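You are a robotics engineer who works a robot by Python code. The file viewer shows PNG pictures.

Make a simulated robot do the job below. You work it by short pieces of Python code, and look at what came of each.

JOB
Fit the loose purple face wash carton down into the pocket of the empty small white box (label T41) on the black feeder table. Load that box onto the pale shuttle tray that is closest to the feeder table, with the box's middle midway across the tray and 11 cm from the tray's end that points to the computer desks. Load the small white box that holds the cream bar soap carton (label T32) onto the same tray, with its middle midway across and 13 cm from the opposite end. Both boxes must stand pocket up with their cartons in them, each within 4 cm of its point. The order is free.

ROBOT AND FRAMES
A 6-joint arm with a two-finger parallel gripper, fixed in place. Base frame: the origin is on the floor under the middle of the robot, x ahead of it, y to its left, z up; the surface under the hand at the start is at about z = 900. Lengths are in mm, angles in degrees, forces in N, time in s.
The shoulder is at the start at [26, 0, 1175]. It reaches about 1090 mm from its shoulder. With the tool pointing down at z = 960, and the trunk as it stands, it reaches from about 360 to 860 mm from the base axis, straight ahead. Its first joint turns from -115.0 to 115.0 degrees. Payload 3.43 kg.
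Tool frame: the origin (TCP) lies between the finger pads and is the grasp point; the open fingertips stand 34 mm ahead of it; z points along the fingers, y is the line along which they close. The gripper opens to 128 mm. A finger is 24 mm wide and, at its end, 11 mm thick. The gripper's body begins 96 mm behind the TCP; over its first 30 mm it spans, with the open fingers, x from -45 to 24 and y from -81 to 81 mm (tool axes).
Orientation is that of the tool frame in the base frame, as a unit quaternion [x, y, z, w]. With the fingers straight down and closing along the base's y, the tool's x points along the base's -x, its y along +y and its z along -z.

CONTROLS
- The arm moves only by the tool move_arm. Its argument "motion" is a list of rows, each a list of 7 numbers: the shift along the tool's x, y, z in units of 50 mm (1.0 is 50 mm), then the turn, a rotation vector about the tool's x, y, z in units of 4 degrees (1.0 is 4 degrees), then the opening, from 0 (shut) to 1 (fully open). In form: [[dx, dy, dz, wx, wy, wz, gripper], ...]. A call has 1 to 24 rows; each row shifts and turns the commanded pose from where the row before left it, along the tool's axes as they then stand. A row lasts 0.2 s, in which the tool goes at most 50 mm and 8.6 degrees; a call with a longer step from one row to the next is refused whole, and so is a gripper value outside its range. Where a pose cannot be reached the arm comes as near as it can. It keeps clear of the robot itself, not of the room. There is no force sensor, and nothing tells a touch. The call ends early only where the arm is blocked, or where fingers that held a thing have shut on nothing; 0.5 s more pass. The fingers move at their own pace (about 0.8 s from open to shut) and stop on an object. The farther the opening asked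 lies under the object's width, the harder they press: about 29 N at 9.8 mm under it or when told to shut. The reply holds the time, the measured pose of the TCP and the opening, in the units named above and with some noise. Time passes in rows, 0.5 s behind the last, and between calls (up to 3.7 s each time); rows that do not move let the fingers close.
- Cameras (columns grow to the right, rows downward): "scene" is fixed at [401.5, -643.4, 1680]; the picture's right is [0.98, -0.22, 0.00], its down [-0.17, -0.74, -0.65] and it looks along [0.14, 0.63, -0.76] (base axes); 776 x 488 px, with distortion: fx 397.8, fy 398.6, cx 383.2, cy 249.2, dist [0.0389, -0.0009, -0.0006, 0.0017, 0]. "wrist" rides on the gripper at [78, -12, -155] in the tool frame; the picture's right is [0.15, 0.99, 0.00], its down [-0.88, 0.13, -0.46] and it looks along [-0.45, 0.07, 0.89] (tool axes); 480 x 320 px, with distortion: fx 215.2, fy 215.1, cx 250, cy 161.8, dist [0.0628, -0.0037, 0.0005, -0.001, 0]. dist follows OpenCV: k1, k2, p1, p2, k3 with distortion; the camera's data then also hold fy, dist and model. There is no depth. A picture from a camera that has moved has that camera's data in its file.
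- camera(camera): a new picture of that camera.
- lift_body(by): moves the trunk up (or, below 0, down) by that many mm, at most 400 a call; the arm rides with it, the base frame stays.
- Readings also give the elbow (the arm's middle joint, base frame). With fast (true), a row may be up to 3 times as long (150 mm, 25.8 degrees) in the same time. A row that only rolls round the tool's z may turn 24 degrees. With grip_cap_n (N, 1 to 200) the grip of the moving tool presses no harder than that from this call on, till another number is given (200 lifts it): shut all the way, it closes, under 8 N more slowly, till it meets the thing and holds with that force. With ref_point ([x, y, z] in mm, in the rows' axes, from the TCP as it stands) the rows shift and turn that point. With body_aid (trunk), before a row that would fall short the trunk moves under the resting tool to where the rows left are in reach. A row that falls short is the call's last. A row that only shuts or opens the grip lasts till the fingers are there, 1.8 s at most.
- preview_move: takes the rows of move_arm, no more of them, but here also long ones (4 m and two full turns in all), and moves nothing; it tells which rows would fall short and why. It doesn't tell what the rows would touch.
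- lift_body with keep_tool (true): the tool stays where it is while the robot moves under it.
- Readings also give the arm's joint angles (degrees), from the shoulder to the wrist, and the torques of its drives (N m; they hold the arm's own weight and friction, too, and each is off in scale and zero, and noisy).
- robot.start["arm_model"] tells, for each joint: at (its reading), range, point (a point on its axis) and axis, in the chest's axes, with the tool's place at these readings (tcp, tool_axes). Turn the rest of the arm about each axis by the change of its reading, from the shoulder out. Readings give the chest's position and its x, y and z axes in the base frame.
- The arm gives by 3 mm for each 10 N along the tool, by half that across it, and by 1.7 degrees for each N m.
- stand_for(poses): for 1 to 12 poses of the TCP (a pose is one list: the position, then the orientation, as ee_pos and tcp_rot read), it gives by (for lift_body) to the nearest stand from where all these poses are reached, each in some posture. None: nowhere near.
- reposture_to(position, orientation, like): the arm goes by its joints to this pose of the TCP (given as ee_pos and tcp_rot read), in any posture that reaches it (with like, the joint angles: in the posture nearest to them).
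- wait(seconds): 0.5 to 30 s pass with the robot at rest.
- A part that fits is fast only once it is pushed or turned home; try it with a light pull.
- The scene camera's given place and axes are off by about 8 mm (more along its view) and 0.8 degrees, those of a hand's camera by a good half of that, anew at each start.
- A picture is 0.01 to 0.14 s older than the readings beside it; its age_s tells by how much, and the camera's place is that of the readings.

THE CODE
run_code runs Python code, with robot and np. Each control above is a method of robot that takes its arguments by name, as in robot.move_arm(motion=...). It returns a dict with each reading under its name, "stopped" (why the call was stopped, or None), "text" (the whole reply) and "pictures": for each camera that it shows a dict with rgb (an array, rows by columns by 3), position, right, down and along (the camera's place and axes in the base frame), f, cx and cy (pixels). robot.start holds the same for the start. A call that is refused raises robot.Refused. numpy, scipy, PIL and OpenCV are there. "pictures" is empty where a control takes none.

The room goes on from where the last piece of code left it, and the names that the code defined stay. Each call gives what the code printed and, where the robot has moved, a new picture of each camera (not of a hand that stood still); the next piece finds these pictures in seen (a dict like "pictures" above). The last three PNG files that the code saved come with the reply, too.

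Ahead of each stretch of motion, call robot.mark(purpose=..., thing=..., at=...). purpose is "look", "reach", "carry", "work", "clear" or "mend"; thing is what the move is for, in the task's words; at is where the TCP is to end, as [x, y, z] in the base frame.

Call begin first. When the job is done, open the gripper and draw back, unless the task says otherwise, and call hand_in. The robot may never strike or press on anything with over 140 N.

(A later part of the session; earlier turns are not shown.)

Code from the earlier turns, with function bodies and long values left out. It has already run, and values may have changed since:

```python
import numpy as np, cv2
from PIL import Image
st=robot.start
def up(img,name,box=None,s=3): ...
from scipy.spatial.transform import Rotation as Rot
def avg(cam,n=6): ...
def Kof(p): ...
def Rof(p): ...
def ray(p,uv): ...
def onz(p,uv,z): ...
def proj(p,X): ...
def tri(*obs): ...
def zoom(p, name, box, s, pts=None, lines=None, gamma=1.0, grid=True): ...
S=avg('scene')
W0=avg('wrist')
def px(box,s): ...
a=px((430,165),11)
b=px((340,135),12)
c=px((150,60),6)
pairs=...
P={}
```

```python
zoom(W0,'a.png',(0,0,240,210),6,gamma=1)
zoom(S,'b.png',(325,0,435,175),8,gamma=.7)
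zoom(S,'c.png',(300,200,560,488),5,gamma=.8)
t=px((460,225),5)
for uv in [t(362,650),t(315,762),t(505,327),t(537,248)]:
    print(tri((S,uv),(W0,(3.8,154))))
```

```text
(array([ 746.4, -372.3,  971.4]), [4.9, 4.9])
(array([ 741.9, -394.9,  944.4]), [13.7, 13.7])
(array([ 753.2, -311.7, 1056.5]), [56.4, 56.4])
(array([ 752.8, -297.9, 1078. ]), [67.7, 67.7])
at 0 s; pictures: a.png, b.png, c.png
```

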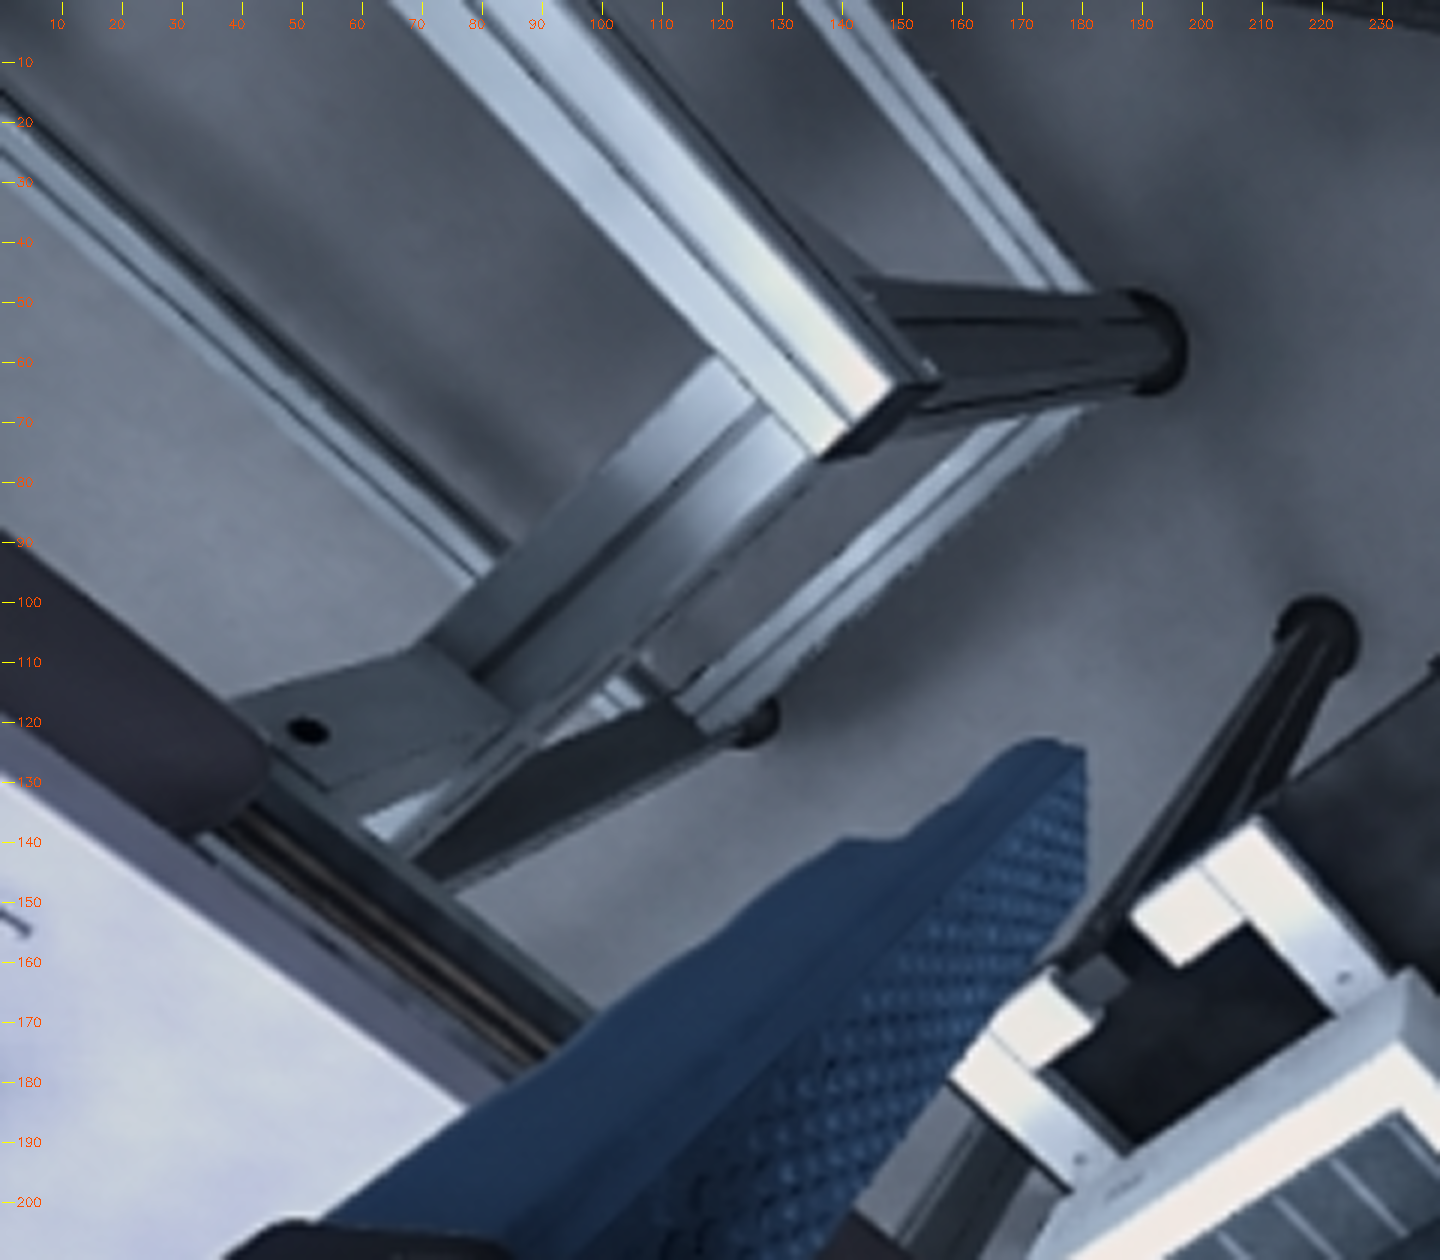

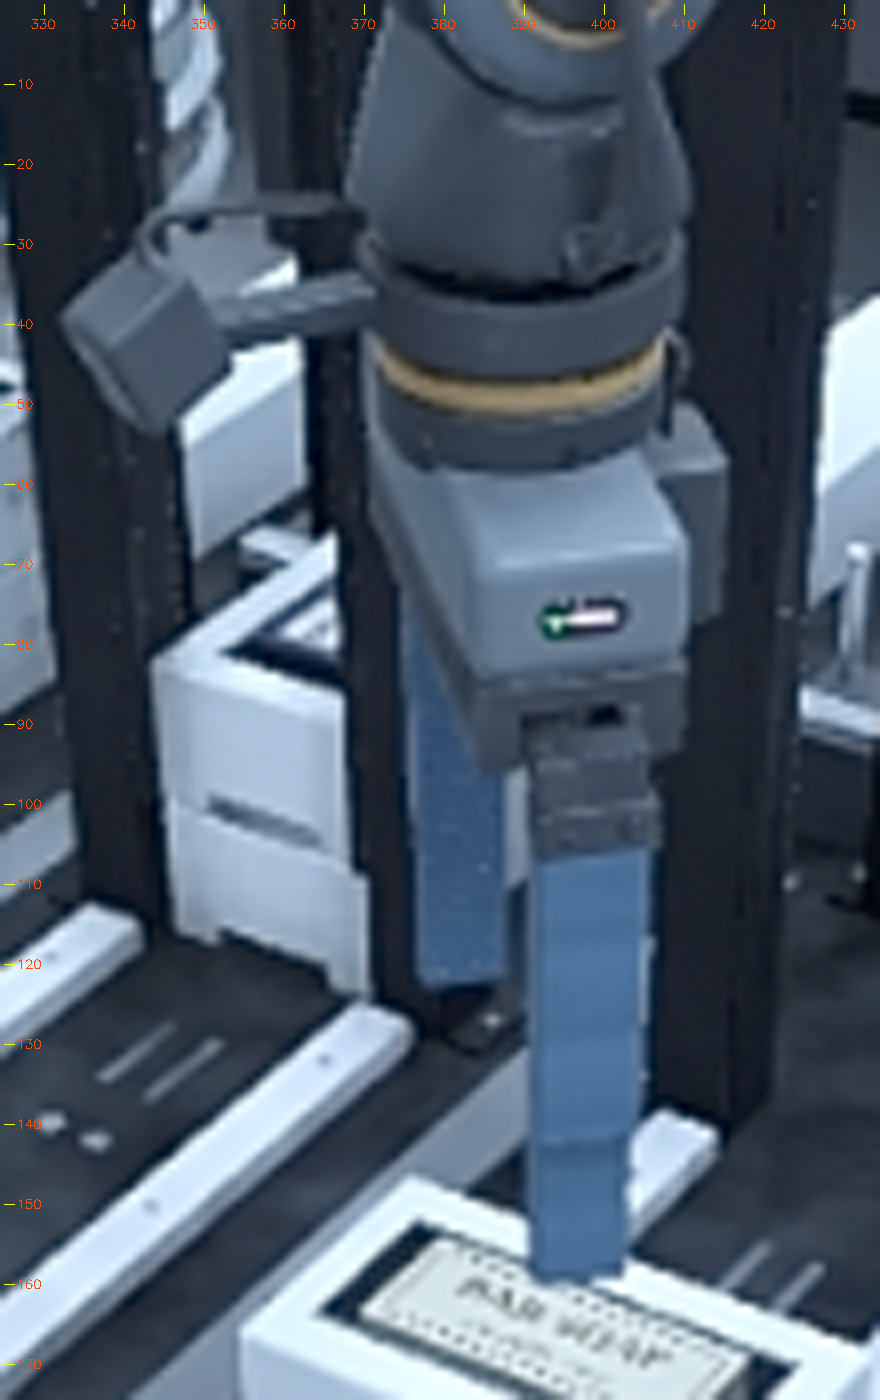

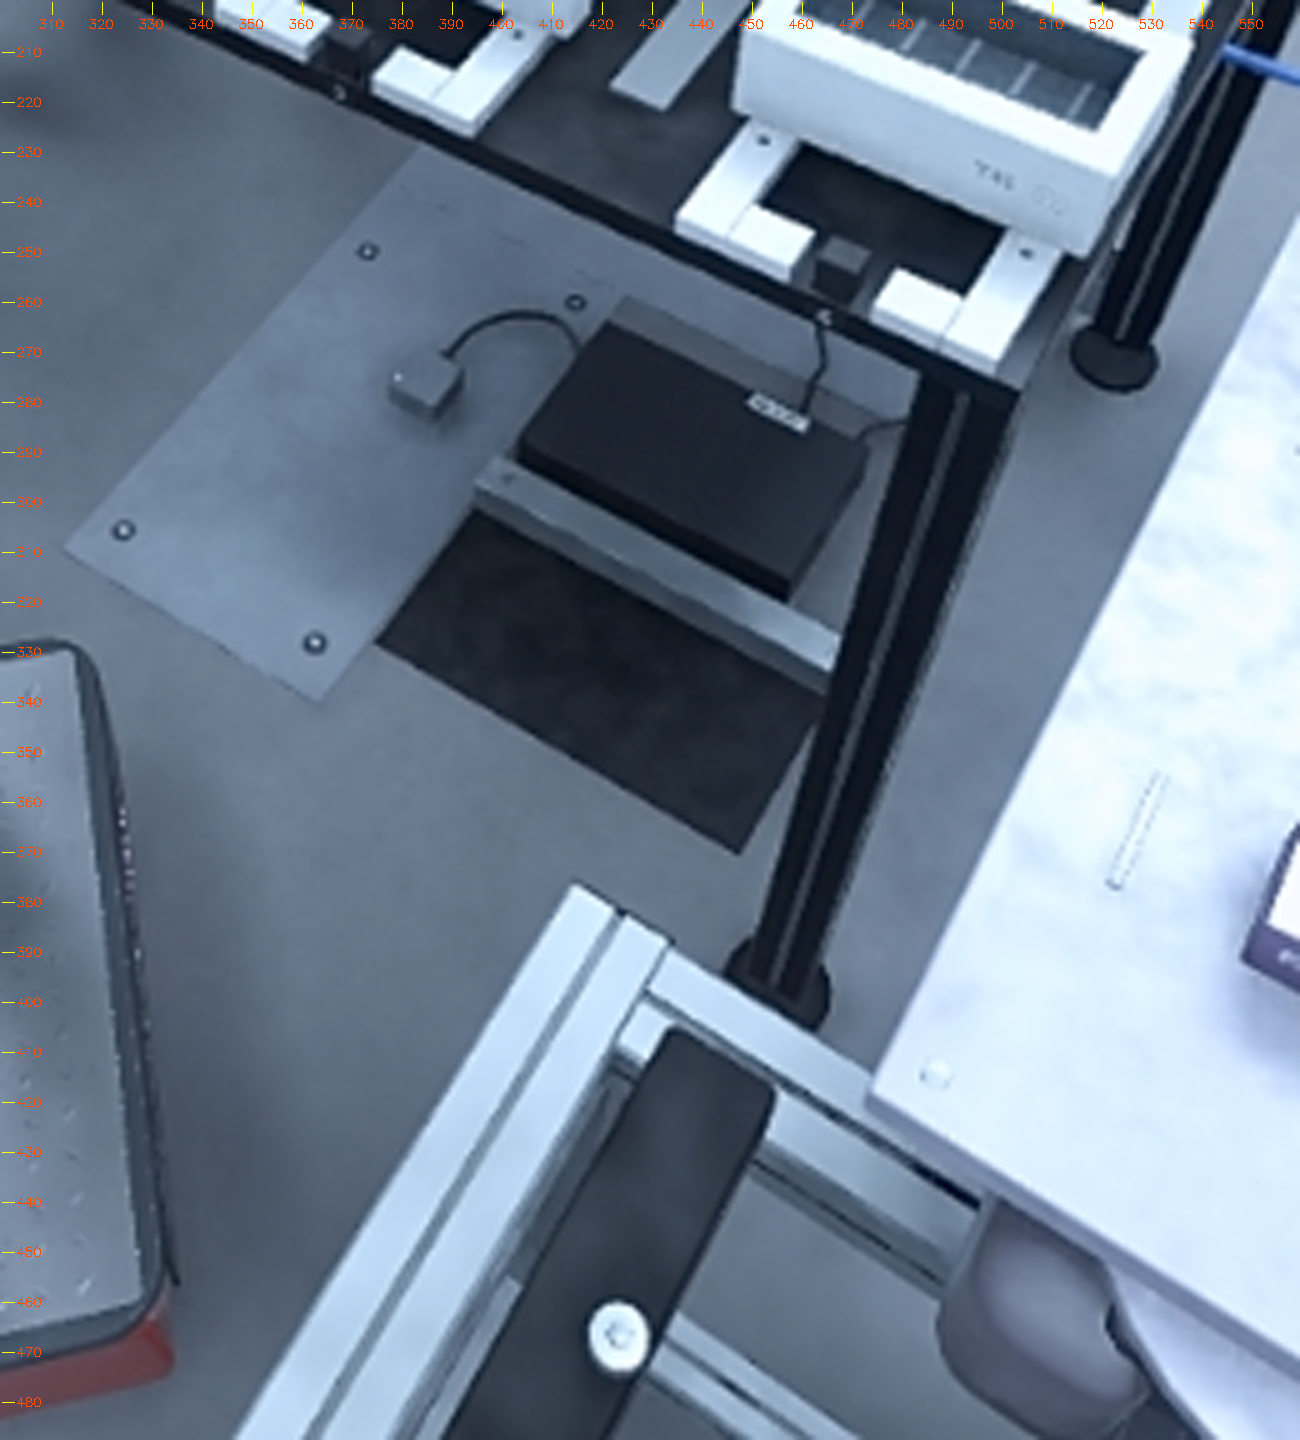

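```python
def Tof(r): return np.array(r['ee_pos'],float),Rot.from_quat(r['tcp_rot']).as_matrix()
rs=[robot.camera(camera='wrist') for _ in range(8)]
print(rs[0].keys())
for r in rs[:4]: print(r.get('ee_pos'),r.get('tcp_rot'),r['pictures']['wrist']['position'],r['pictures']['wrist']['along']*1000)
p0,R0=Tof(robot.start)
tips=[[[sx*12,sy*64,34] for sx in(-1,1)]+[[12,sy*75,34],[-12,sy*75,34],[-12,sy*64,34],[-12,sy*64,-60],[12,sy*64,-60],[12,sy*64,34]] for sy in(-1,1)]
zoom(W0,'a.png',(100,100,400,260),5,lines=[proj(W0,p0+np.array(L)@R0.T) for L in tips],gamma=.7)
zoom(S,'b.png',(190,80,420,210),7,lines=[proj(S,p0+np.array(L)@R0.T) for L in tips],gamma=1.2)
zoom(W0,'c.png',(270,0,480,230),6)
```

```text
dict_keys(['stopped', 'text', 'taken', 'pictures'])
None None [ 485.2   69.5 1370.9] [ 452.1   66.5 -889.5]
None None [ 485.2   69.5 1370.9] [ 452.1   66.5 -889.5]
None None [ 485.2   69.5 1370.9] [ 452.1   66.5 -889.5]
None None [ 485.2   69.5 1370.9] [ 452.1   66.5 -889.5]
at 0 s; pictures: a.png, b.png, c.png
```

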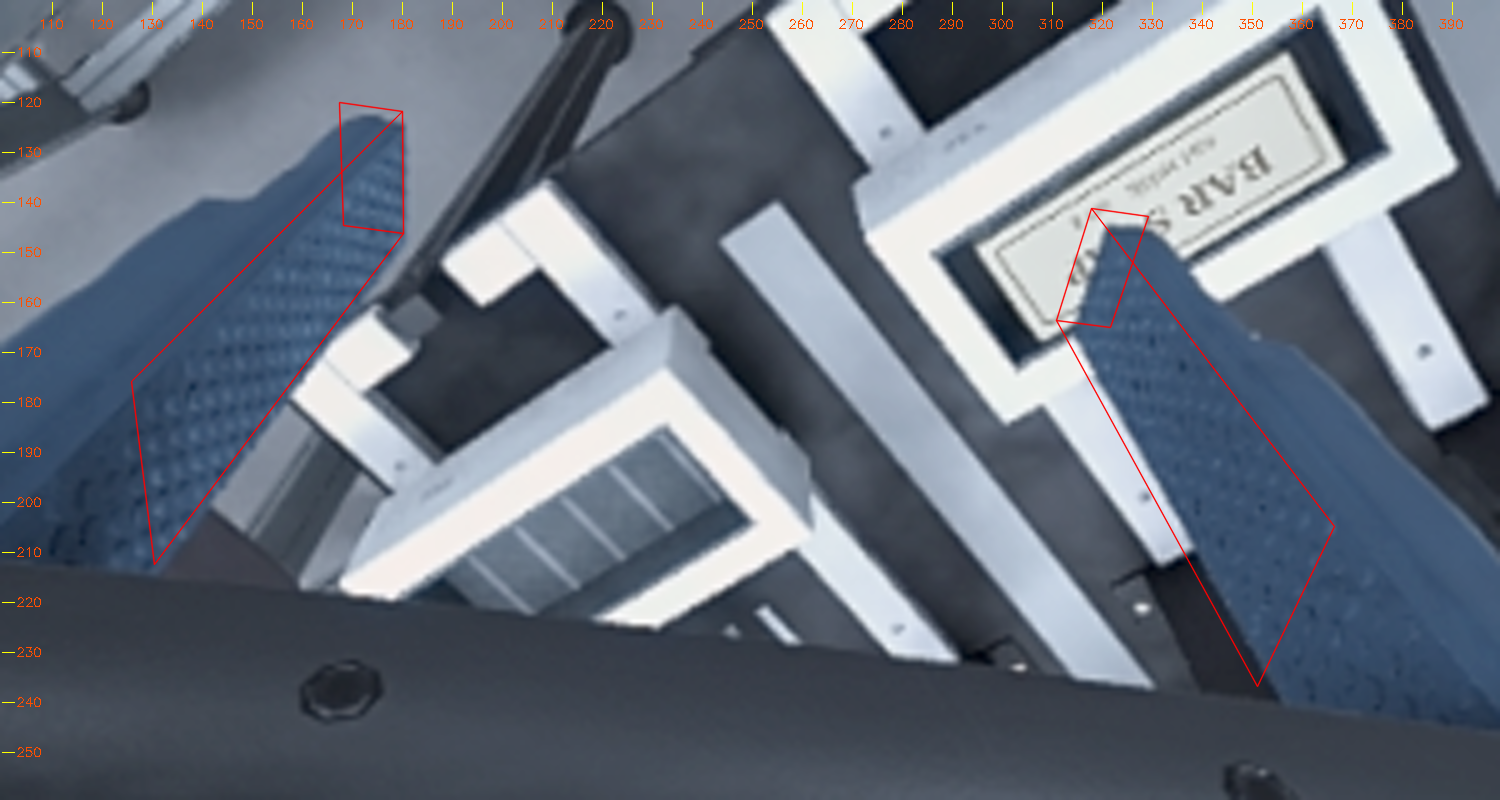

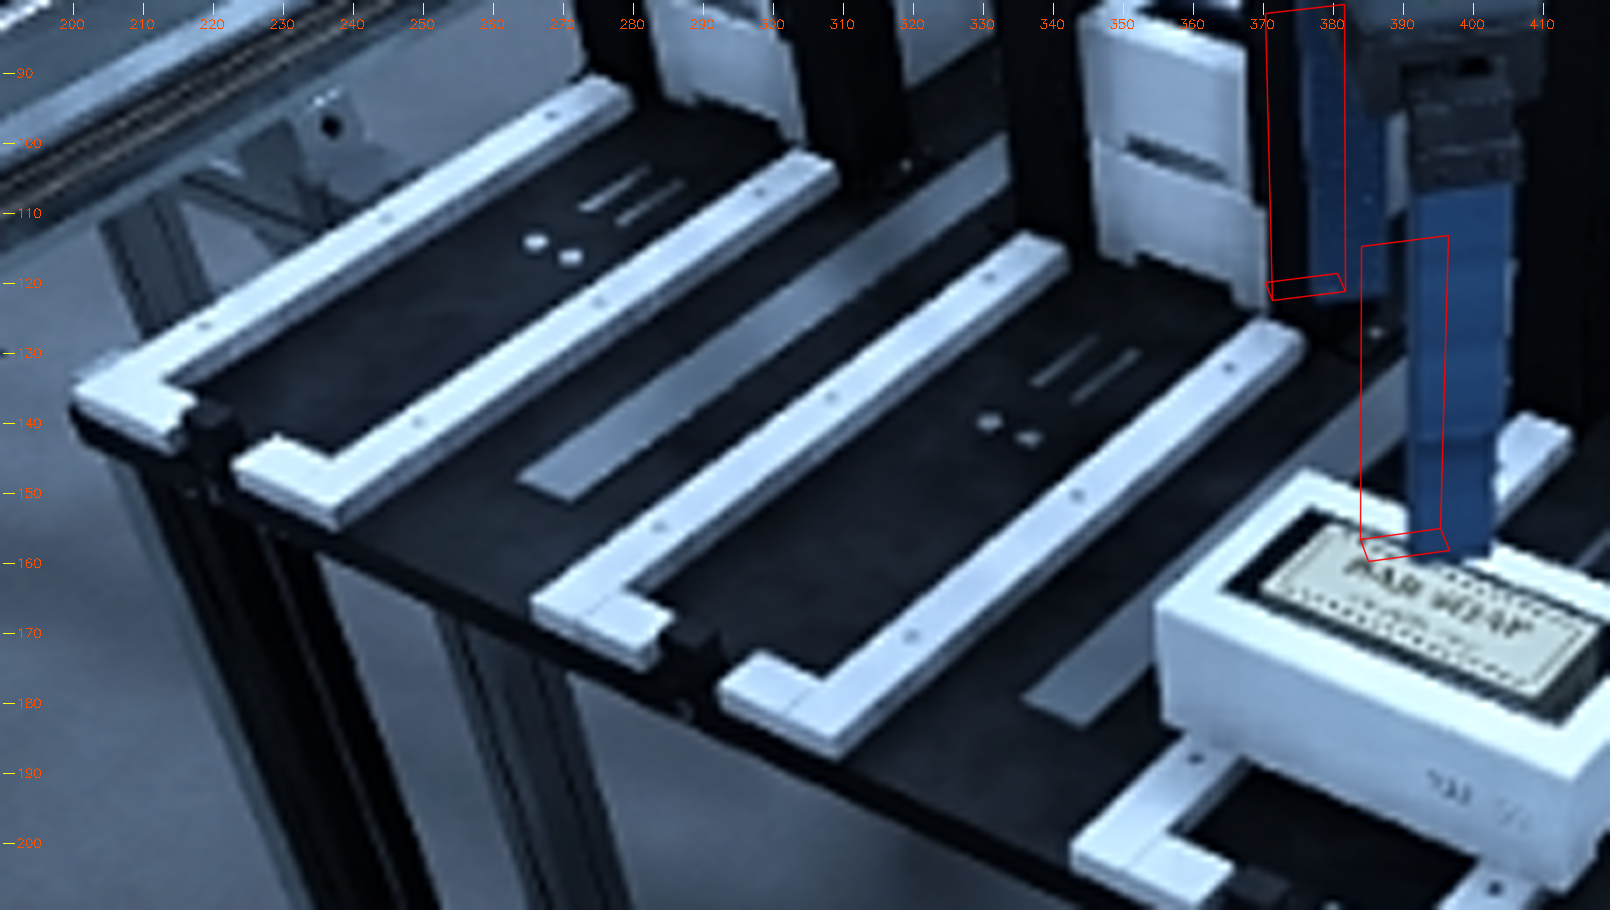

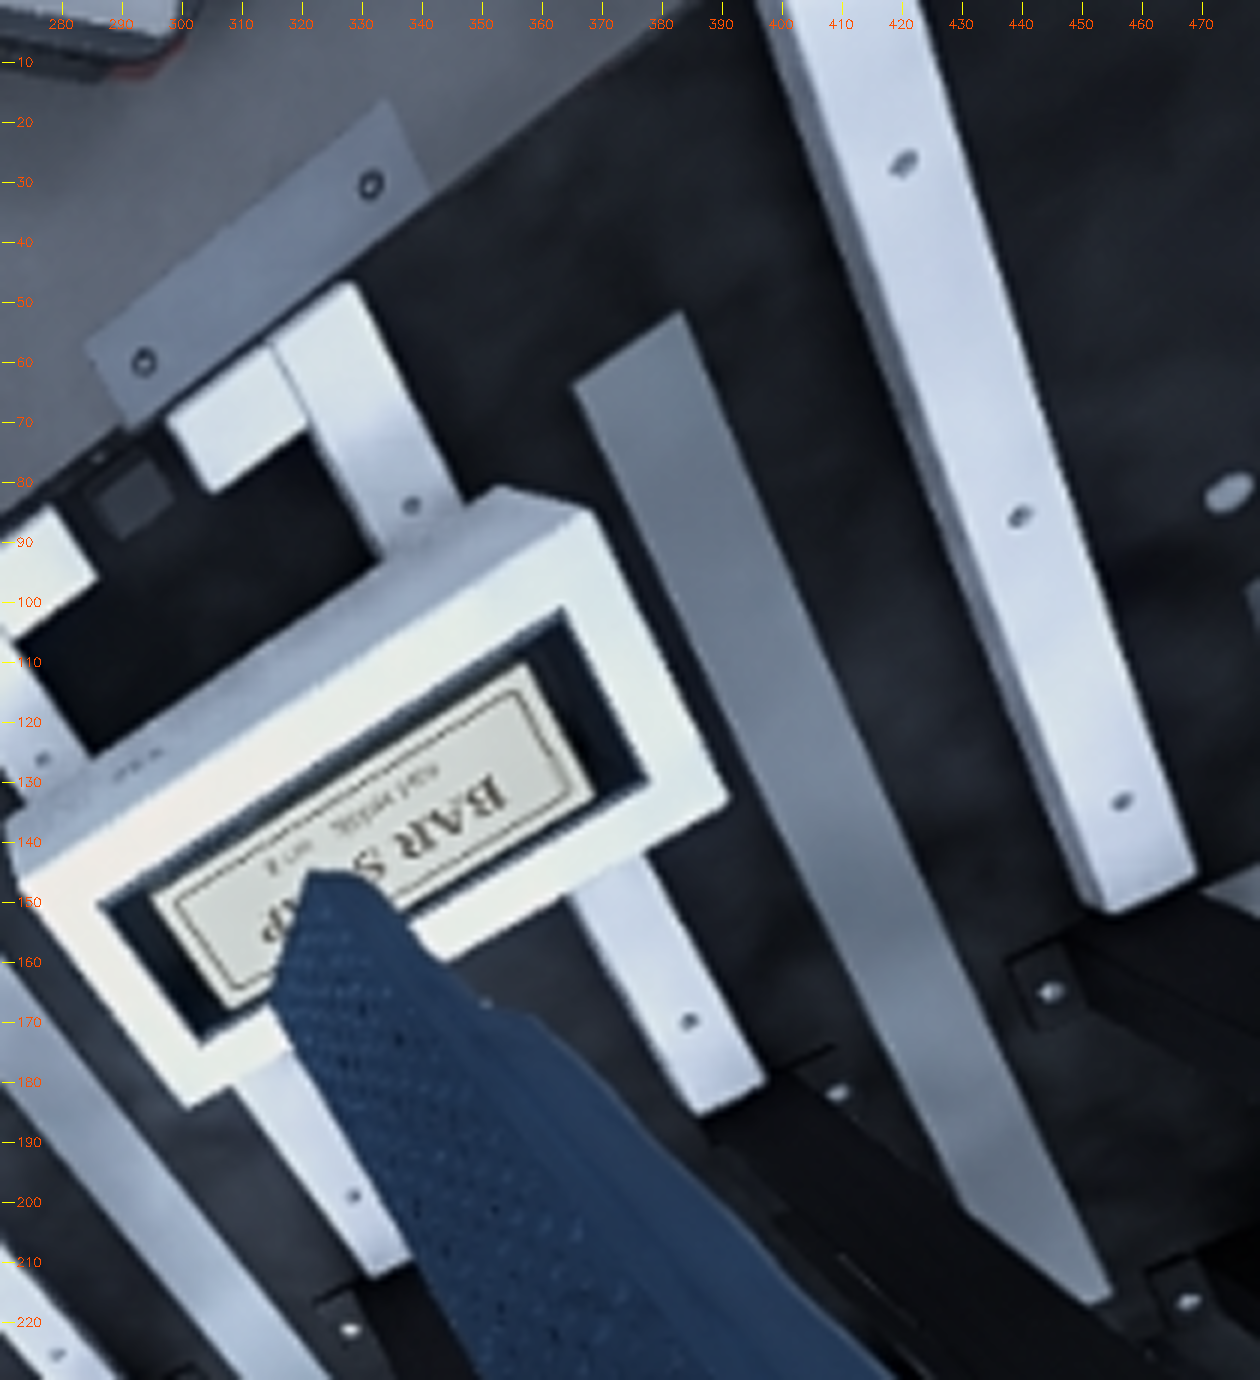

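```python
from scipy.optimize import least_squares
pics={'S':S,'W0':W0}
obs=[]  # (pic,name,uv,sigma)
for k,(u,v) in pairs.items(): obs+= [('S',k,u,.4),('W0',k,v,.4)]
d=px((190,80),7); e=px((270,0),6); g=px((300,200),5); h=px((0,0),6); f1=px((100,100),5); f2=px((325,0),8)
more={'s7':(d(911,636),e(904,163)),'s8':(d(1077,495),e(1020,516)),'s9':(d(1229,368),e(1122,801)),'dot':(d(1029,437),e(1228,492)),
'fl1':(g(123,530),e(371,185)),'fl2':(g(315,642),e(144,362)),'al1':(g(574,881),h(897,384)),'al2':(g(672,941),h(817,459)),
'bolt':(d(1375,332),e(1050,991)),'t1':(d(1020,699),e(682,310)),'t2':(d(1080,727),e(572,385)),'rib':(t(362,648),h(27,930))}
for k,(u,v) in more.items(): obs+= [('S',k,u,.4 if k!='rib' else 1),('W0',k,v,.4 if k!='rib' else 1)]
def zgroup(k):
    if k[0] in 'sr' and k[1].isdigit(): return 'rail'
    if k[0] in 'AB' and 'bot' not in k: return 'top'
    if k.startswith('fl'): return 'floor'
    if k.startswith('C_') and 'bot' not in k: return 'ctop'
    if k.startswith('T_') or (k.startswith('C_') and 'bot' in k): return 'tray'
    return None
known=[] # (pic,X,uv,sigma)
tp=lambda v:p0+R0@np.array(v,float)
known+=[('W0',tp([12,-64,34]),f1(404,124),1),('W0',tp([-12,-64,34]),f1(406,240),1.5),('W0',tp([12,64,34]),f1(1107,224),1),('W0',tp([-12,64,34]),f1(1075,335),1.2),
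('S',tp([12,64,34]),f2(417,989),.7),('S',tp([-12,64,34]),f2(503,981),.7),('S',tp([12,-74,34]),f2(536,1287),.7),('S',tp([-12,-74,34]),f2(627,1276),.7)]
def corr(p,c):
    R=Rof(p); q=dict(p)
    q['position']=np.array(p['position'])+R.T@c[:3]
    R2=Rot.from_rotvec(np.radians(c[3:])).as_matrix()@R
    q['right'],q['down'],q['along']=R2
    return q
def fproj(p,X,R):
    x=R@(X-p['position']);x,y=x[0]/x[2],x[1]/x[2];k1,k2,p1,p2,_=p['dist'];r=x*x+y*y;s=1+k1*r+k2*r*r
    return np.array([p['f']*(x*s+2*p1*x*y+p2*(r+2*x*x))+p['cx'],p['fy']*(y*s+p1*(r+2*y*y)+2*p2*x*y)+p['cy']])
Z0={'rail':900,'top':958,'floor':3,'ctop':1005,'tray':968}
def BA(verbose=True):
    global CS,CW,PT,ZG
    names=sorted({o[1] for o in obs}); groups=sorted({zgroup(k) for k in names}-{None})
    wn=[k for k in pics if k[0]=='W']
    X0=[]
    for k in names:
        oo=[(pics[o[0]],o[2]) for o in obs if o[1]==k]
        X0.append(tri(*oo)[0] if len(oo)>1 else onz(*oo[0],Z0[zgroup(k)]))
    idx={k:i for i,k in enumerate(names)}
    n0=12+len(groups); n1=n0+6*len(wn)
    x0=np.r_[np.zeros(12),[Z0[g] for g in groups],np.zeros(6*len(wn)),np.ravel(X0)]
    def res(x):
        cs,cw=x[:6],x[6:12];zg=dict(zip(groups,x[12:n0]));X=x[n1:].reshape(-1,3);dw=dict(zip(wn,x[n0:n1].reshape(-1,6)))
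        pp={k:corr(p,cs if k[0]=='S' else cw+dw[k]) for k,p in pics.items()};RR={k:np.array([p['right'],p['down'],p['along']]) for k,p in pp.items()}
        r=[(fproj(pp[pn],X[idx[k]],RR[pn])-uv)/s for pn,k,uv,s in obs]
        r+=[(fproj(pp[pn],Xk,RR[pn])-uv)/s for pn,Xk,uv,s in known]
        r+=[[(X[idx[k],2]-zg[zgroup(k)])/.5] for k in names if zgroup(k)]
        r+=[[(zg['floor']-3)/3],cs/[6,6,10,.6,.6,.6],cw/[3,3,5,.35,.35,.35]]
        r+=[v/[.4,.4,.4,.08,.08,.08] for v in dw.values()]
        return np.concatenate(r)
    sol=least_squares(res,x0); x=sol.x
    CS,CW=x[:6],x[6:12];ZG=dict(zip(groups,x[12:n0]));PT=dict(zip(names,x[n1:].reshape(-1,3)))
    print('cs',np.round(CS,2).tolist(),'cw',np.round(CW,2).tolist(),{k:round(v,1) for k,v in ZG.items()},'rms',np.sqrt(np.mean(sol.fun**2)))
    for i,o in enumerate(obs+known):
        if np.abs(sol.fun[2*i:2*i+2]).max()>2: print('  big',o[0],o[1],sol.fun[2*i:2*i+2])
    if verbose:
        for k in names: print(k,PT[k])
BA()
Sc=corr(S,CS)
zt=PT['rib'][2]-3
k=px((535,345),11)
tr=[onz(Sc,t(*q),zt) for q in[(502,83),(1281,385),(70,964),(1157,1313),(635,1313)]]
print(np.array(tr))
cb=[onz(Sc,k(*q),zt) for q in[(140,515),(1032,1009)]]
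print(cb,np.linalg.norm(cb[0]-cb[1]))
for hh in(30,35,40,45):
    ct=np.array([onz(Sc,k(*q),zt+hh) for q in[(203,436),(1141,937),(1213,620),(308,165)]]);print(hh,ct.round(1).tolist(),np.linalg.norm(ct-np.roll(ct,1,0),axis=1))
```

```text
cs [-4.32, -2.92, 16.88, -0.2, 0.59, 0.09] cw [-1.37, -1.29, 2.54, -0.26, 0.1, 0.02] {'floor': np.float64(2.6), 'rail': np.float64(913.6), 'top': np.float64(974.8)} rms 0.3567480146522546
A_bl [792.  141.4 974.8]
A_fl [714.7  64.5 974.9]
A_fl_bot [715.4  63.2 916.5]
A_fr [851.5 -72.8 974.7]
Ap_bl [789.9 115.2 974.9]
Ap_fl [742.1  67.7 974.9]
B_bl [584.1 348.9 974.8]
B_br [720.8 212.6 974.9]
B_fl [508.3 273.  974.8]
B_fl_bot [508.  273.7 914.4]
B_fr [643.5 135.3 974.7]
B_fr_bot [644.5 136.1 915.5]
Bp_bl [582.2 323.4 974.8]
Bp_br [694.7 210.7 974.9]
Bp_fl [534.2 276.3 974.8]
Bp_fr [647.1 163.1 974.9]
al1 [ 564.9 -222.8  656.4]
al2 [ 605.9 -264.2  656.9]
bolt [659.8 551.7 903.3]
dot [483.  508.5 899.4]
fl1 [332.2 479.6   2.6]
fl2 [494.2 316.1   2.6]
r1 [729.7 -25.9 913.5]
r2 [760.8 -58.  913.6]
r3 [522.2 182.2 913.5]
r4 [553.7 150.5 913.5]
rib [ 733.2 -359.   981.1]
s1 [724.8  39.5 913.7]
s2 [826.6 -62.5 913.7]
s3 [895.6 209.6 913.6]
s4 [517.7 247.9 913.6]
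s5 [618.9 145.8 913.6]
s6 [789.6 315.8 913.6]
s7 [411.9 353.3 913.6]
s8 [496.8 438.2 913.6]
s9 [581.9 523.3 913.6]
t1 [453.1 313.6 903.8]
t2 [476.6 288.6 904.7]
[[ 923.2 -112.7  978.1]
 [1138.5 -326.5  978.1]
 [ 590.1 -441.4  978.1]
 [ 865.  -597.2  978.1]
 [ 717.2 -568.6  978.1]]
[array([ 729.8, -426.5,  978.1]), array([ 820. , -518. ,  978.1])] 128.50216440913368
30 [[730.6, -426.1, 1008.1], [822.2, -517.4, 1008.1], [859.8, -480.5, 1008.1], [768.0, -389.4, 1008.1]] [ 52.4 129.3  52.7 129.3]
35 [[728.1, -427.7, 1013.1], [819.0, -518.2, 1013.1], [856.3, -481.6, 1013.1], [765.2, -391.2, 1013.1]] [ 52.  128.3  52.3 128.3]
40 [[725.6, -429.2, 1018.1], [815.8, -519.0, 1018.1], [852.8, -482.7, 1018.1], [762.4, -393.0, 1018.1]] [ 51.7 127.3  51.9 127.3]
45 [[723.1, -430.7, 1023.1], [812.6, -519.9, 1023.1], [849.4, -483.8, 1023.1], [759.6, -394.8, 1023.1]] [ 51.3 126.4  51.5 126.4]
at 0 s; pictures: none, as the robot has not moved
```

```python
Wc=corr(W0,CW)
for u_,v_ in [(a(603,428),c(505,877)),(a(722,472),c(449,912)),(a(845,521),c(394,945))]: print(tri((Sc,u_),(Wc,v_)))
for u_,v_ in [(b(361,346),c(1244,303)),(b(832,535),c(872,534)),(b(482,236),c(1314,434))]: print('soap',tri((Sc,u_),(Wc,v_)))
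U=np.array([1,1,0])/2**.5; V=np.array([1,-1,0])/2**.5; Z=np.array([0,0,1.])
uvz=lambda X:np.array([np.dot(X,U),np.dot(X,V),np.dot(X,Z)])
xyz=lambda u,v,z:u*U+v*V+z*Z
print('tray',[uvz(x) for x in tr])
print('ribs',[uvz(onz(Sc,t(*q),981)) for q in[(537,248),(505,327),(362,650),(315,762),(1127,493),(1108,595),(1035,998),(1010,1143)]])
def ori(tilt,flip=False,yaw=0):
    z=-Z*np.cos(np.radians(tilt))+V*np.sin(np.radians(tilt)); y=-U if flip else U
    return Rot.from_euler('z',yaw,degrees=True).as_matrix()@np.column_stack([np.cross(y,z),y,z])
Q=lambda R:Rot.from_matrix(R).as_quat().tolist()
for nm,p in [('A tgt',[953,-297,1020]),('B tgt',[790,-457,1020]),('carton',[794,-454,1035]),('A',[822,34,955]),('B',[614,242,955])]:
    for tl in(0,15,25,35,40,45):
        print(nm,tl,[robot.stand_for(poses=[p+Q(ori(tl,fl))])['text'] for fl in(0,1)])
```

```text
(array([821.9,  76.8, 946.2]), [0.6, 0.6])
(array([843.3,  56. , 946.3]), [0.4, 0.4])
(array([865.2,  34.9, 945.2]), [0.2, 0.2])
soap (array([551. , 269.3, 978.8]), [0.1, 0.1])
soap (array([640.5, 179.4, 978.1]), [0.8, 0.8])
soap (array([587.5, 306.4, 977.3]), [0.3, 0.3])
tray [array([573.2, 732.5, 978.1]), array([ 574.1, 1035.9,  978.1]), array([105.1, 729.4, 978.1]), array([ 189.4, 1033.9,  978.1]), array([105.1, 909.2, 978.1])]
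ribs [array([484.1, 773.1, 981. ]), array([436.1, 774. , 981. ]), array([264.8, 773. , 981. ]), array([214.5, 773.3, 981. ]), array([485.3, 992.2, 981. ]), array([434.4, 992.1, 981. ]), array([264.8, 991.6, 981. ]), array([214. , 991.5, 981. ])]
A tgt 0 ['by: None', 'by: None']
A tgt 15 ['by: None', 'by: None']
A tgt 25 ['by: None', 'by: None']
A tgt 35 ['by: None', 'by: None']
A tgt 40 ['by: None', 'by: None']
A tgt 45 ['by: -200.0', 'by: -200.0']
B tgt 0 ['by: None', 'by: None']
B tgt 15 ['by: None', 'by: None']
B tgt 25 ['by: -100.0', 'by: -100.0']
B tgt 35 ['by: -100.0', 'by: -100.0']
B tgt 40 ['by: -100.0', 'by: -100.0']
B tgt 45 ['by: -100.0', 'by: -100.0']
carton 0 ['by: None', 'by: None']
carton 15 ['by: None', 'by: None']
carton 25 ['by: 0.0', 'by: 0.0']
carton 35 ['by: -100.0', 'by: -100.0']
carton 40 ['by: -100.0', 'by: -100.0']
carton 45 ['by: -100.0', 'by: -100.0']
A 0 ['by: -100.0', 'by: -100.0']
A 15 ['by: -100.0', 'by: -100.0']
A 25 ['by: -100.0', 'by: -100.0']
A 35 ['by: -100.0', 'by: -100.0']
A 40 ['by: -100.0', 'by: -100.0']
A 45 ['by: -100.0', 'by: -100.0']
B 0 ['by: 0.0', 'by: 0.0']
B 15 ['by: 0.0', 'by: 0.0']
B 25 ['by: 0.0', 'by: 0.0']
B 35 ['by: 0.0', 'by: 0.0']
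B 40 ['by: 0.0', 'by: 0.0']
B 45 ['by: 0.0', 'by: 0.0']
at 0 s; pictures: scene, wrist
```

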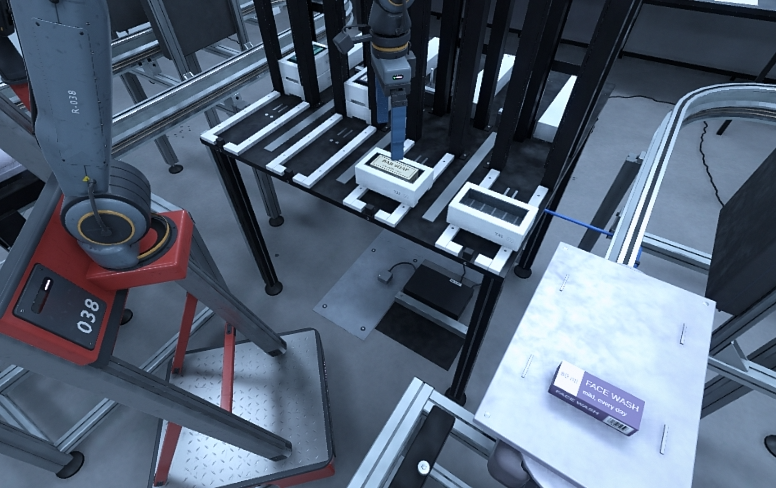

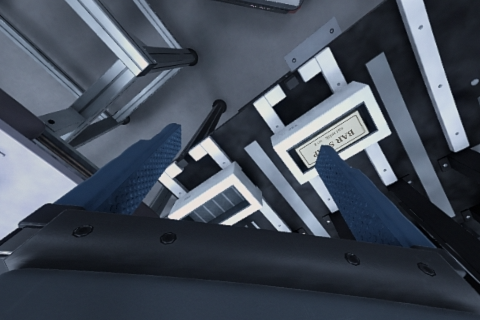

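```python
AM=robot.start['arm_model']; JI=[0,1,3,4,5,6]
def fk(q,chest):
    R=np.eye(3);tt=np.zeros(3);pts=[]
    for i in JI:
        p=np.array(AM['point'][i]);ax=np.array(AM['axis'][i]);ax=ax/np.linalg.norm(ax)
        pts.append(R@p+tt+chest)
        Ri=Rot.from_rotvec(ax*np.radians(q[i]-AM['at'][i])).as_matrix()
        tt=tt+R@(p-Ri@p);R=R@Ri
    return R@np.array(AM['tcp'])+tt+chest,R@np.array(AM['tool_axes']).T,pts
def ik(p,R,chest,q0):
    lo=np.array([AM['range'][i][0] for i in JI]);hi=np.array([AM['range'][i][1] for i in JI])
    def full(x): q=np.zeros(7);q[JI]=x;return q
    def r(x):
        a_,b_,_=fk(full(x),chest);return np.r_[a_-p,300*Rot.from_matrix(b_@R.T).as_rotvec()]
    s=least_squares(r,np.clip(np.array(q0)[JI],lo+.01,hi-.01),bounds=(lo,hi));return full(s.x),np.linalg.norm(s.fun)
ch=np.array(robot.start['chest position'])
for dz in(0,-100):
  for nm,p,tls in [('A tgt',[953,-297,1015],(40,45,50)),('A tgt up',[953,-297,1055],(45,50)),('B tgt',[790,-457,1015],(25,30,45)),('carton',[780,-440,1035],(20,25,30)),('A',[822,34,955],(25,45,50)),('B',[614,242,955],(25,30,45))]:
    for tl in tls:
        q,er=ik(np.array(p),ori(tl),ch+[0,0,dz],AM['at']);print(dz,nm,tl,q,round(er,1),'wrist uvz',uvz(fk(q,ch+[0,0,dz])[2][4]))
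for r_ in range(940,1000,10):
    print(r_,robot.stand_for(poses=[[r_,-297,1015]+Q(ori(45))])['text'])
```

```text
0 A tgt 40 [ 12.7  73.1   0.   29.3 -28.6  46.   46.6] 0.0 wrist uvz [ 463.9  722.5 1207.3]
0 A tgt 45 [ 12.1  69.3   0.   38.9 -38.3  38.3  56.4] 0.0 wrist uvz [ 463.9  706.4 1192.5]
0 A tgt 50 [ 11.5  67.2   0.   45.3 -50.5  33.2  68.4] 0.0 wrist uvz [ 463.9  691.6 1176.3]
0 A tgt up 45 [ 12.1  67.1   0.   37.8 -35.9  41.   53.3] 0.0 wrist uvz [ 463.9  706.4 1232.5]
0 A tgt up 50 [ 11.5  64.7   0.   44.8 -47.1  35.3  64.3] 0.0 wrist uvz [ 463.9  691.6 1216.3]
0 B tgt 25 [29.  58.9  0.  52.3 -9.5 45.  21.3] 0.0 wrist uvz [ 235.5  775.7 1242.5]
0 B tgt 30 [ 28.6  56.1   0.   59.2 -13.7  36.5  25.4] 0.0 wrist uvz [ 235.5  756.3 1232.4]
0 B tgt 45 [ 27.4  51.4   0.   74.3 -49.8  16.2  61.3] 0.0 wrist uvz [ 235.5  704.3 1192.5]
0 carton 20 [28.7 58.   0.  50.2 -6.9 52.8 19.6] 0.0 wrist uvz [ 240.4  776.8 1270.9]
0 carton 25 [ 28.2  54.7   0.   57.7 -10.1  44.   22.5] 0.0 wrist uvz [ 240.4  756.6 1262.5]
0 carton 30 [ 27.8  52.1   0.   64.  -14.6  35.9  26.9] 0.0 wrist uvz [ 240.4  737.2 1252.4]
0 A 25 [ -8.6  53.5   0.   71.7 -29.7  43.3  73.5] 0.0 wrist uvz [ 605.3  451.1 1182.5]
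0 A 45 [-13.4  52.8   0.   81.4 -67.6  40.7 110.5] 0.0 wrist uvz [ 605.3  379.7 1132.5]
0 A 50 [-14.5  53.4   0.   82.9 -76.2  42.8 119. ] 0.0 wrist uvz [ 605.3  364.9 1116.3]
0 B 25 [-31.8  39.3   0.  100.  -38.4  41.4 106.2] 0.0 wrist uvz [ 605.3  157.  1182.5]
0 B 30 [-33.6  39.8   0.  100.8 -46.   42.9 114.1] 0.0 wrist uvz [ 605.3  137.5 1172.4]
0 B 45 [-38.5  43.1   0.  102.1 -64.2  51.3 133.2] 0.0 wrist uvz [ 605.3   85.6 1132.5]
-100 A tgt 40 [ 12.7  73.    0.   15.9 -23.9  58.1  39. ] 0.0 wrist uvz [ 463.9  722.5 1207.3]
-100 A tgt 45 [ 12.1  64.9   0.   33.8 -32.3  46.1  48.3] 0.0 wrist uvz [ 463.9  706.4 1192.5]
-100 A tgt 50 [ 11.5  61.7   0.   42.2 -42.   39.2  57.9] 0.0 wrist uvz [ 463.9  691.6 1176.3]
-100 A tgt up 45 [ 12.1  64.8   0.   28.6 -29.8  50.6  44.6] 0.0 wrist uvz [ 463.9  706.4 1232.5]
-100 A tgt up 50 [ 11.5  60.5   0.   39.  -38.7  42.6  53.6] 0.0 wrist uvz [ 463.9  691.6 1216.3]
-100 B tgt 25 [29.  54.9  0.  46.1 -8.2 55.1 19.3] 0.0 wrist uvz [ 235.5  775.7 1242.5]
-100 B tgt 30 [ 28.6  51.2   0.   54.4 -11.3  46.   22.2] 0.0 wrist uvz [ 235.5  756.3 1232.4]
-100 B tgt 45 [ 27.4  44.8   0.   71.8 -32.9  23.2  43.3] 0.0 wrist uvz [ 235.5  704.3 1192.5]
-100 carton 20 [28.7 55.1  0.  41.9 -6.1 63.9 18.1] 0.0 wrist uvz [ 240.4  776.8 1270.9]
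-100 carton 25 [28.2 50.7  0.  51.2 -8.6 54.3 20.3] 0.0 wrist uvz [ 240.4  756.6 1262.5]
-100 carton 30 [ 27.8  47.4   0.   58.7 -11.9  45.7  23.4] 0.0 wrist uvz [ 240.4  737.2 1252.4]
-100 A 25 [ -8.6  46.8   0.   69.6 -25.9  51.2  67.8] 0.0 wrist uvz [ 605.3  451.1 1182.5]
-100 A 45 [-13.4  44.6   0.   81.2 -59.4  44.4  99.3] 0.0 wrist uvz [ 605.3  379.7 1132.5]
-100 A 50 [-14.5  44.9   0.   83.2 -68.1  45.3 107.7] 0.0 wrist uvz [ 605.3  364.9 1116.3]
-100 B 25 [-31.8  30.8   0.   98.1 -32.6  49.8  97.8] 0.0 wrist uvz [ 605.3  157.  1182.5]
-100 B 30 [-33.6  31.1   0.   99.3 -39.4  50.5 104.5] 0.0 wrist uvz [ 605.3  137.5 1172.4]
-100 B 45 [-38.5  33.5   0.  101.8 -57.9  56.  122.6] 0.0 wrist uvz [ 605.3   85.6 1132.5]
940 by: -100.0
950 by: -100.0
960 by: None
970 by: None
980 by: None
990 by: None
at 0 s; pictures: scene, wrist
```

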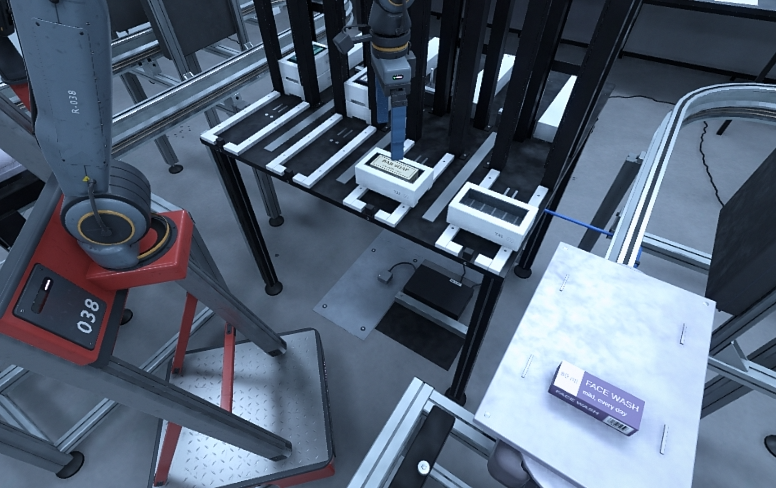

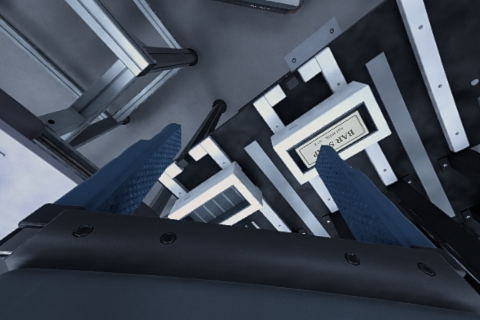

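```python
from scipy.spatial.transform import Slerp
from scipy.ndimage import gaussian_filter1d
cur={'p':p0.copy(),'R':R0.copy(),'g':128.}
def rows_of(poses,p=None,R=None):
    p=cur['p'] if p is None else p; R=cur['R'] if R is None else R; out=[]
    for p2,R2,g_ in poses:
        out.append([*(R.T@(p2-p)/50),*(np.degrees(Rot.from_matrix(R.T@R2).as_rotvec())/4),float(np.clip(g_/128,0,1))]);p,R=p2,R2
    return [[float(x) for x in r] for r in out]
def plan(wps,vmax=44,wmax=7,blend=25,ramp=2.5,n=None):
    W=[(cur['p'],cur['R'],cur['g'])]+[(np.array(p,float),R,g_) for p,R,g_ in wps]
    L=[max(np.linalg.norm(b_[0]-a_[0]),np.degrees(Rot.from_matrix(a_[1].T@b_[1]).magnitude())*vmax/wmax,1e-3) for a_,b_ in zip(W[:-1],W[1:])]
    s=np.r_[0,np.cumsum(L)];N=max(int(s[-1]*2),50);ss=np.linspace(0,s[-1],N)
    D=np.array([np.r_[w[0],w[2]] for w in W]);A=np.column_stack([np.interp(ss,s,D[:,i]) for i in range(4)])
    rv=(Rot.from_matrix(W[0][1].T)*Slerp(s,Rot.from_matrix([w[1] for w in W]))(ss)).as_rotvec();A=np.c_[A,rv]
    if len(wps)>1 and blend:
        E=np.r_[2*A[0]-A[:0:-1],A,2*A[-1]-A[-2::-1]];A=gaussian_filter1d(E,blend*(N-1)/s[-1],axis=0,mode='nearest')[N-1:2*N-1]
    for m in ([n] if n else range(1,200)):
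        i=np.arange(m)+.5;w=np.minimum(1,np.minimum(i,m-i)/ramp)
        if w.sum()*vmax>=s[-1]:break
    sk=np.cumsum(w)/w.sum()*s[-1];B=np.column_stack([np.interp(sk,ss,A[:,i]) for i in range(7)])
    return [(b_[:3],W[0][1]@Rot.from_rotvec(b_[4:]).as_matrix(),b_[3]) for b_ in B]
log=[]
def run(poses,**kw):
    assert len(poses)<=24,len(poses)
    r=robot.move_arm(motion=rows_of(poses),**kw);log.append(r)
    p,R=Tof(r);pe,Re,g_=poses[-1]
    print(r['text']);print('stopped',r['stopped'],'err uvz',uvz(p-pe),'rot',np.degrees(Rot.from_matrix(Re.T@R).as_rotvec()).round(2).tolist())
    cur.update(p=pe.copy(),R=Re.copy(),g=g_)
    if r['stopped']: cur.update(p=p,R=R)
    return r
for nm,p,tls in [('carton',[787,-448,1036],(10,12,15,20)),('cartonup',[775,-436,1106],(10,12,15,20)),('A tgt',[953,-297,1015],(35,38,40,45)),('A tgt up',[953,-297,1045],(38,40,45)),('B tgt',[790,-457,1015],(15,20))]:
    for tl in tls:
        q,er=ik(np.array(p),ori(tl),ch,AM['at'])
        print(nm,tl,q,round(er,1),robot.preview_move(motion=rows_of([(np.array(p,float),ori(tl),128)]))['text'])
```

```text
carton 10 [29.7 77.1  0.  11.2 -2.6 81.8 15.4] 2.6 every row is in reach
carton 12 [29.6 70.9  0.  23.7 -3.3 73.9 16. ] 0.0 every row is in reach
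carton 15 [29.3 65.5  0.  34.6 -4.4 65.5 17. ] 0.0 every row is in reach
carton 20 [28.9 60.2  0.  45.8 -6.6 54.9 19. ] 0.0 every row is in reach
cartonup 10 [29.4 69.7  0.  16.2 -2.7 84.5 15.6] 0.0 every row is in reach
cartonup 12 [29.3 63.7  0.  28.1 -3.3 76.6 16.2] 0.0 every row is in reach
cartonup 15 [29.  59.1  0.  37.3 -4.4 69.1 17. ] 0.0 every row is in reach
cartonup 20 [28.6 54.   0.  47.9 -6.5 59.  18.8] 0.0 every row is in reach
A tgt 35 [ 13.3  81.4   0.   11.2 -20.7  58.   38. ] 3.8 would fall short: row 1 (row 1: the arm is stretched; short by 5.0 mm and 0.0 degrees; the last pose is in reach with the trunk moved by -50.0 mm; with body_aid the robot looks for a place from which the rows are in reach)
A tgt 38 [ 12.9  75.9   0.   23.1 -25.1  50.4  43. ] 0.0 every row is in reach
A tgt 40 [ 12.7  73.1   0.   29.3 -28.6  46.   46.6] 0.0 every row is in reach
A tgt 45 [ 12.1  69.3   0.   38.9 -38.3  38.3  56.4] 0.0 every row is in reach
A tgt up 38 [ 12.9  75.2   0.   20.3 -24.   53.5  41.1] 0.0 every row is in reach
A tgt up 40 [ 12.7  71.8   0.   27.8 -27.3  48.4  44.8] 0.0 every row is in reach
A tgt up 45 [ 12.1  67.6   0.   38.2 -36.5  40.2  54.1] 0.0 every row is in reach
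B tgt 15 [29.8 68.7  0.  31.3 -4.3 65.6 16.5] 0.0 every row is in reach
B tgt 20 [29.4 62.8  0.  43.6 -6.5 54.4 18.5] 0.0 every row is in reach
at 0 s; pictures: scene, wrist
```

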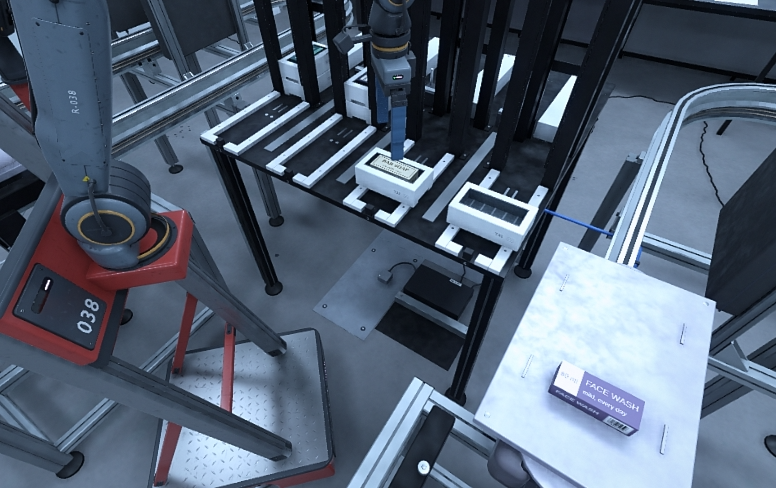

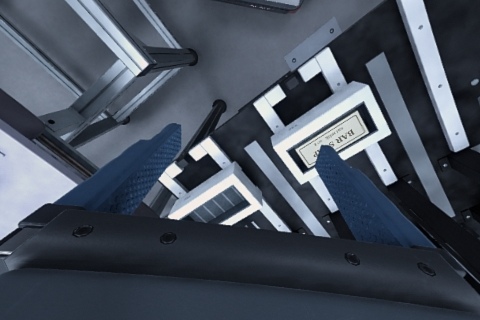

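```python
Cc=np.array([794,-454,1010.]); Rc=ori(15)
gC=Cc-8*V; gC[2]=1036
pre=gC-70*Rc[:,2]
robot.mark(purpose='reach',thing='purple face wash carton',at=gC.tolist())
ps=plan([(pre-45*Rc[:,2],Rc,80),(pre,Rc,80)],blend=30);print(len(ps),robot.preview_move(motion=rows_of(ps))['text'])
r1=run(ps)
S1=avg('scene');W1=avg('wrist')
def tipl(r):
    p,R=Tof(r);w=r['width']/2
    return [p+np.array([[sx*12,sy*w,34] for sx in(-1,1)]+[[12,sy*(w+11),34],[-12,sy*(w+11),34],[-12,sy*w,34],[-12,sy*w,-60],[12,sy*w,-60],[12,sy*w,34]])@R.T for sy in(-1,1)]
def rect(c,lv,lu,yaw=0):
    Ry=Rot.from_euler('z',yaw,degrees=True).as_matrix();return np.array([c+Ry@(sv*lv/2*V+su*lu/2*U) for sv,su in[(-1,-1),(1,-1),(1,1),(-1,1),(-1,-1)]])
LL=tipl(r1)+[rect(Cc,128.5,52.4)]
zoom(W1,'a.png',(0,0,480,320),3)
zoom(W1,'b.png',(170,70,330,220),9,lines=[proj(corr(W1,CW),L) for L in LL])
zoom(S1,'c.png',(535,300,695,450),9,lines=[proj(corr(S1,CS),L) for L in LL])
```

```text
16 every row is in reach
time: 3.9
ee_pos: [773.5, -436.4, 1103.8]
tcp_rot: [0.38, 0.916, -0.049, 0.119]
width: 80.2
joint angles: [29.0, 59.0, 0.0, 37.8, -4.3, 68.9, 17.1]
joint torques: [0.38, -35.63, 0.4, -13.24, -0.25, -0.4, 0.06]
elbow: [358.2, -186.4, 1356.4]
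joints allow a turn about the tool's z of: [150.0, -190.0]
trunk travel left (down, up): [-690.0, 100.0]
chest position: [26.4, -0.4, 1174.7]
chest axes: [[1.0, 0.0, -0.0001], [0.0, 1.0, 0.0001], [0.0001, -0.0001, 1.0]]
stopped None err uvz [-2.1 -0.8  0.2] rot [-0.02, 0.21, 0.06]
at 4 s; pictures: scene, wrist, a.png, b.png, c.png
```

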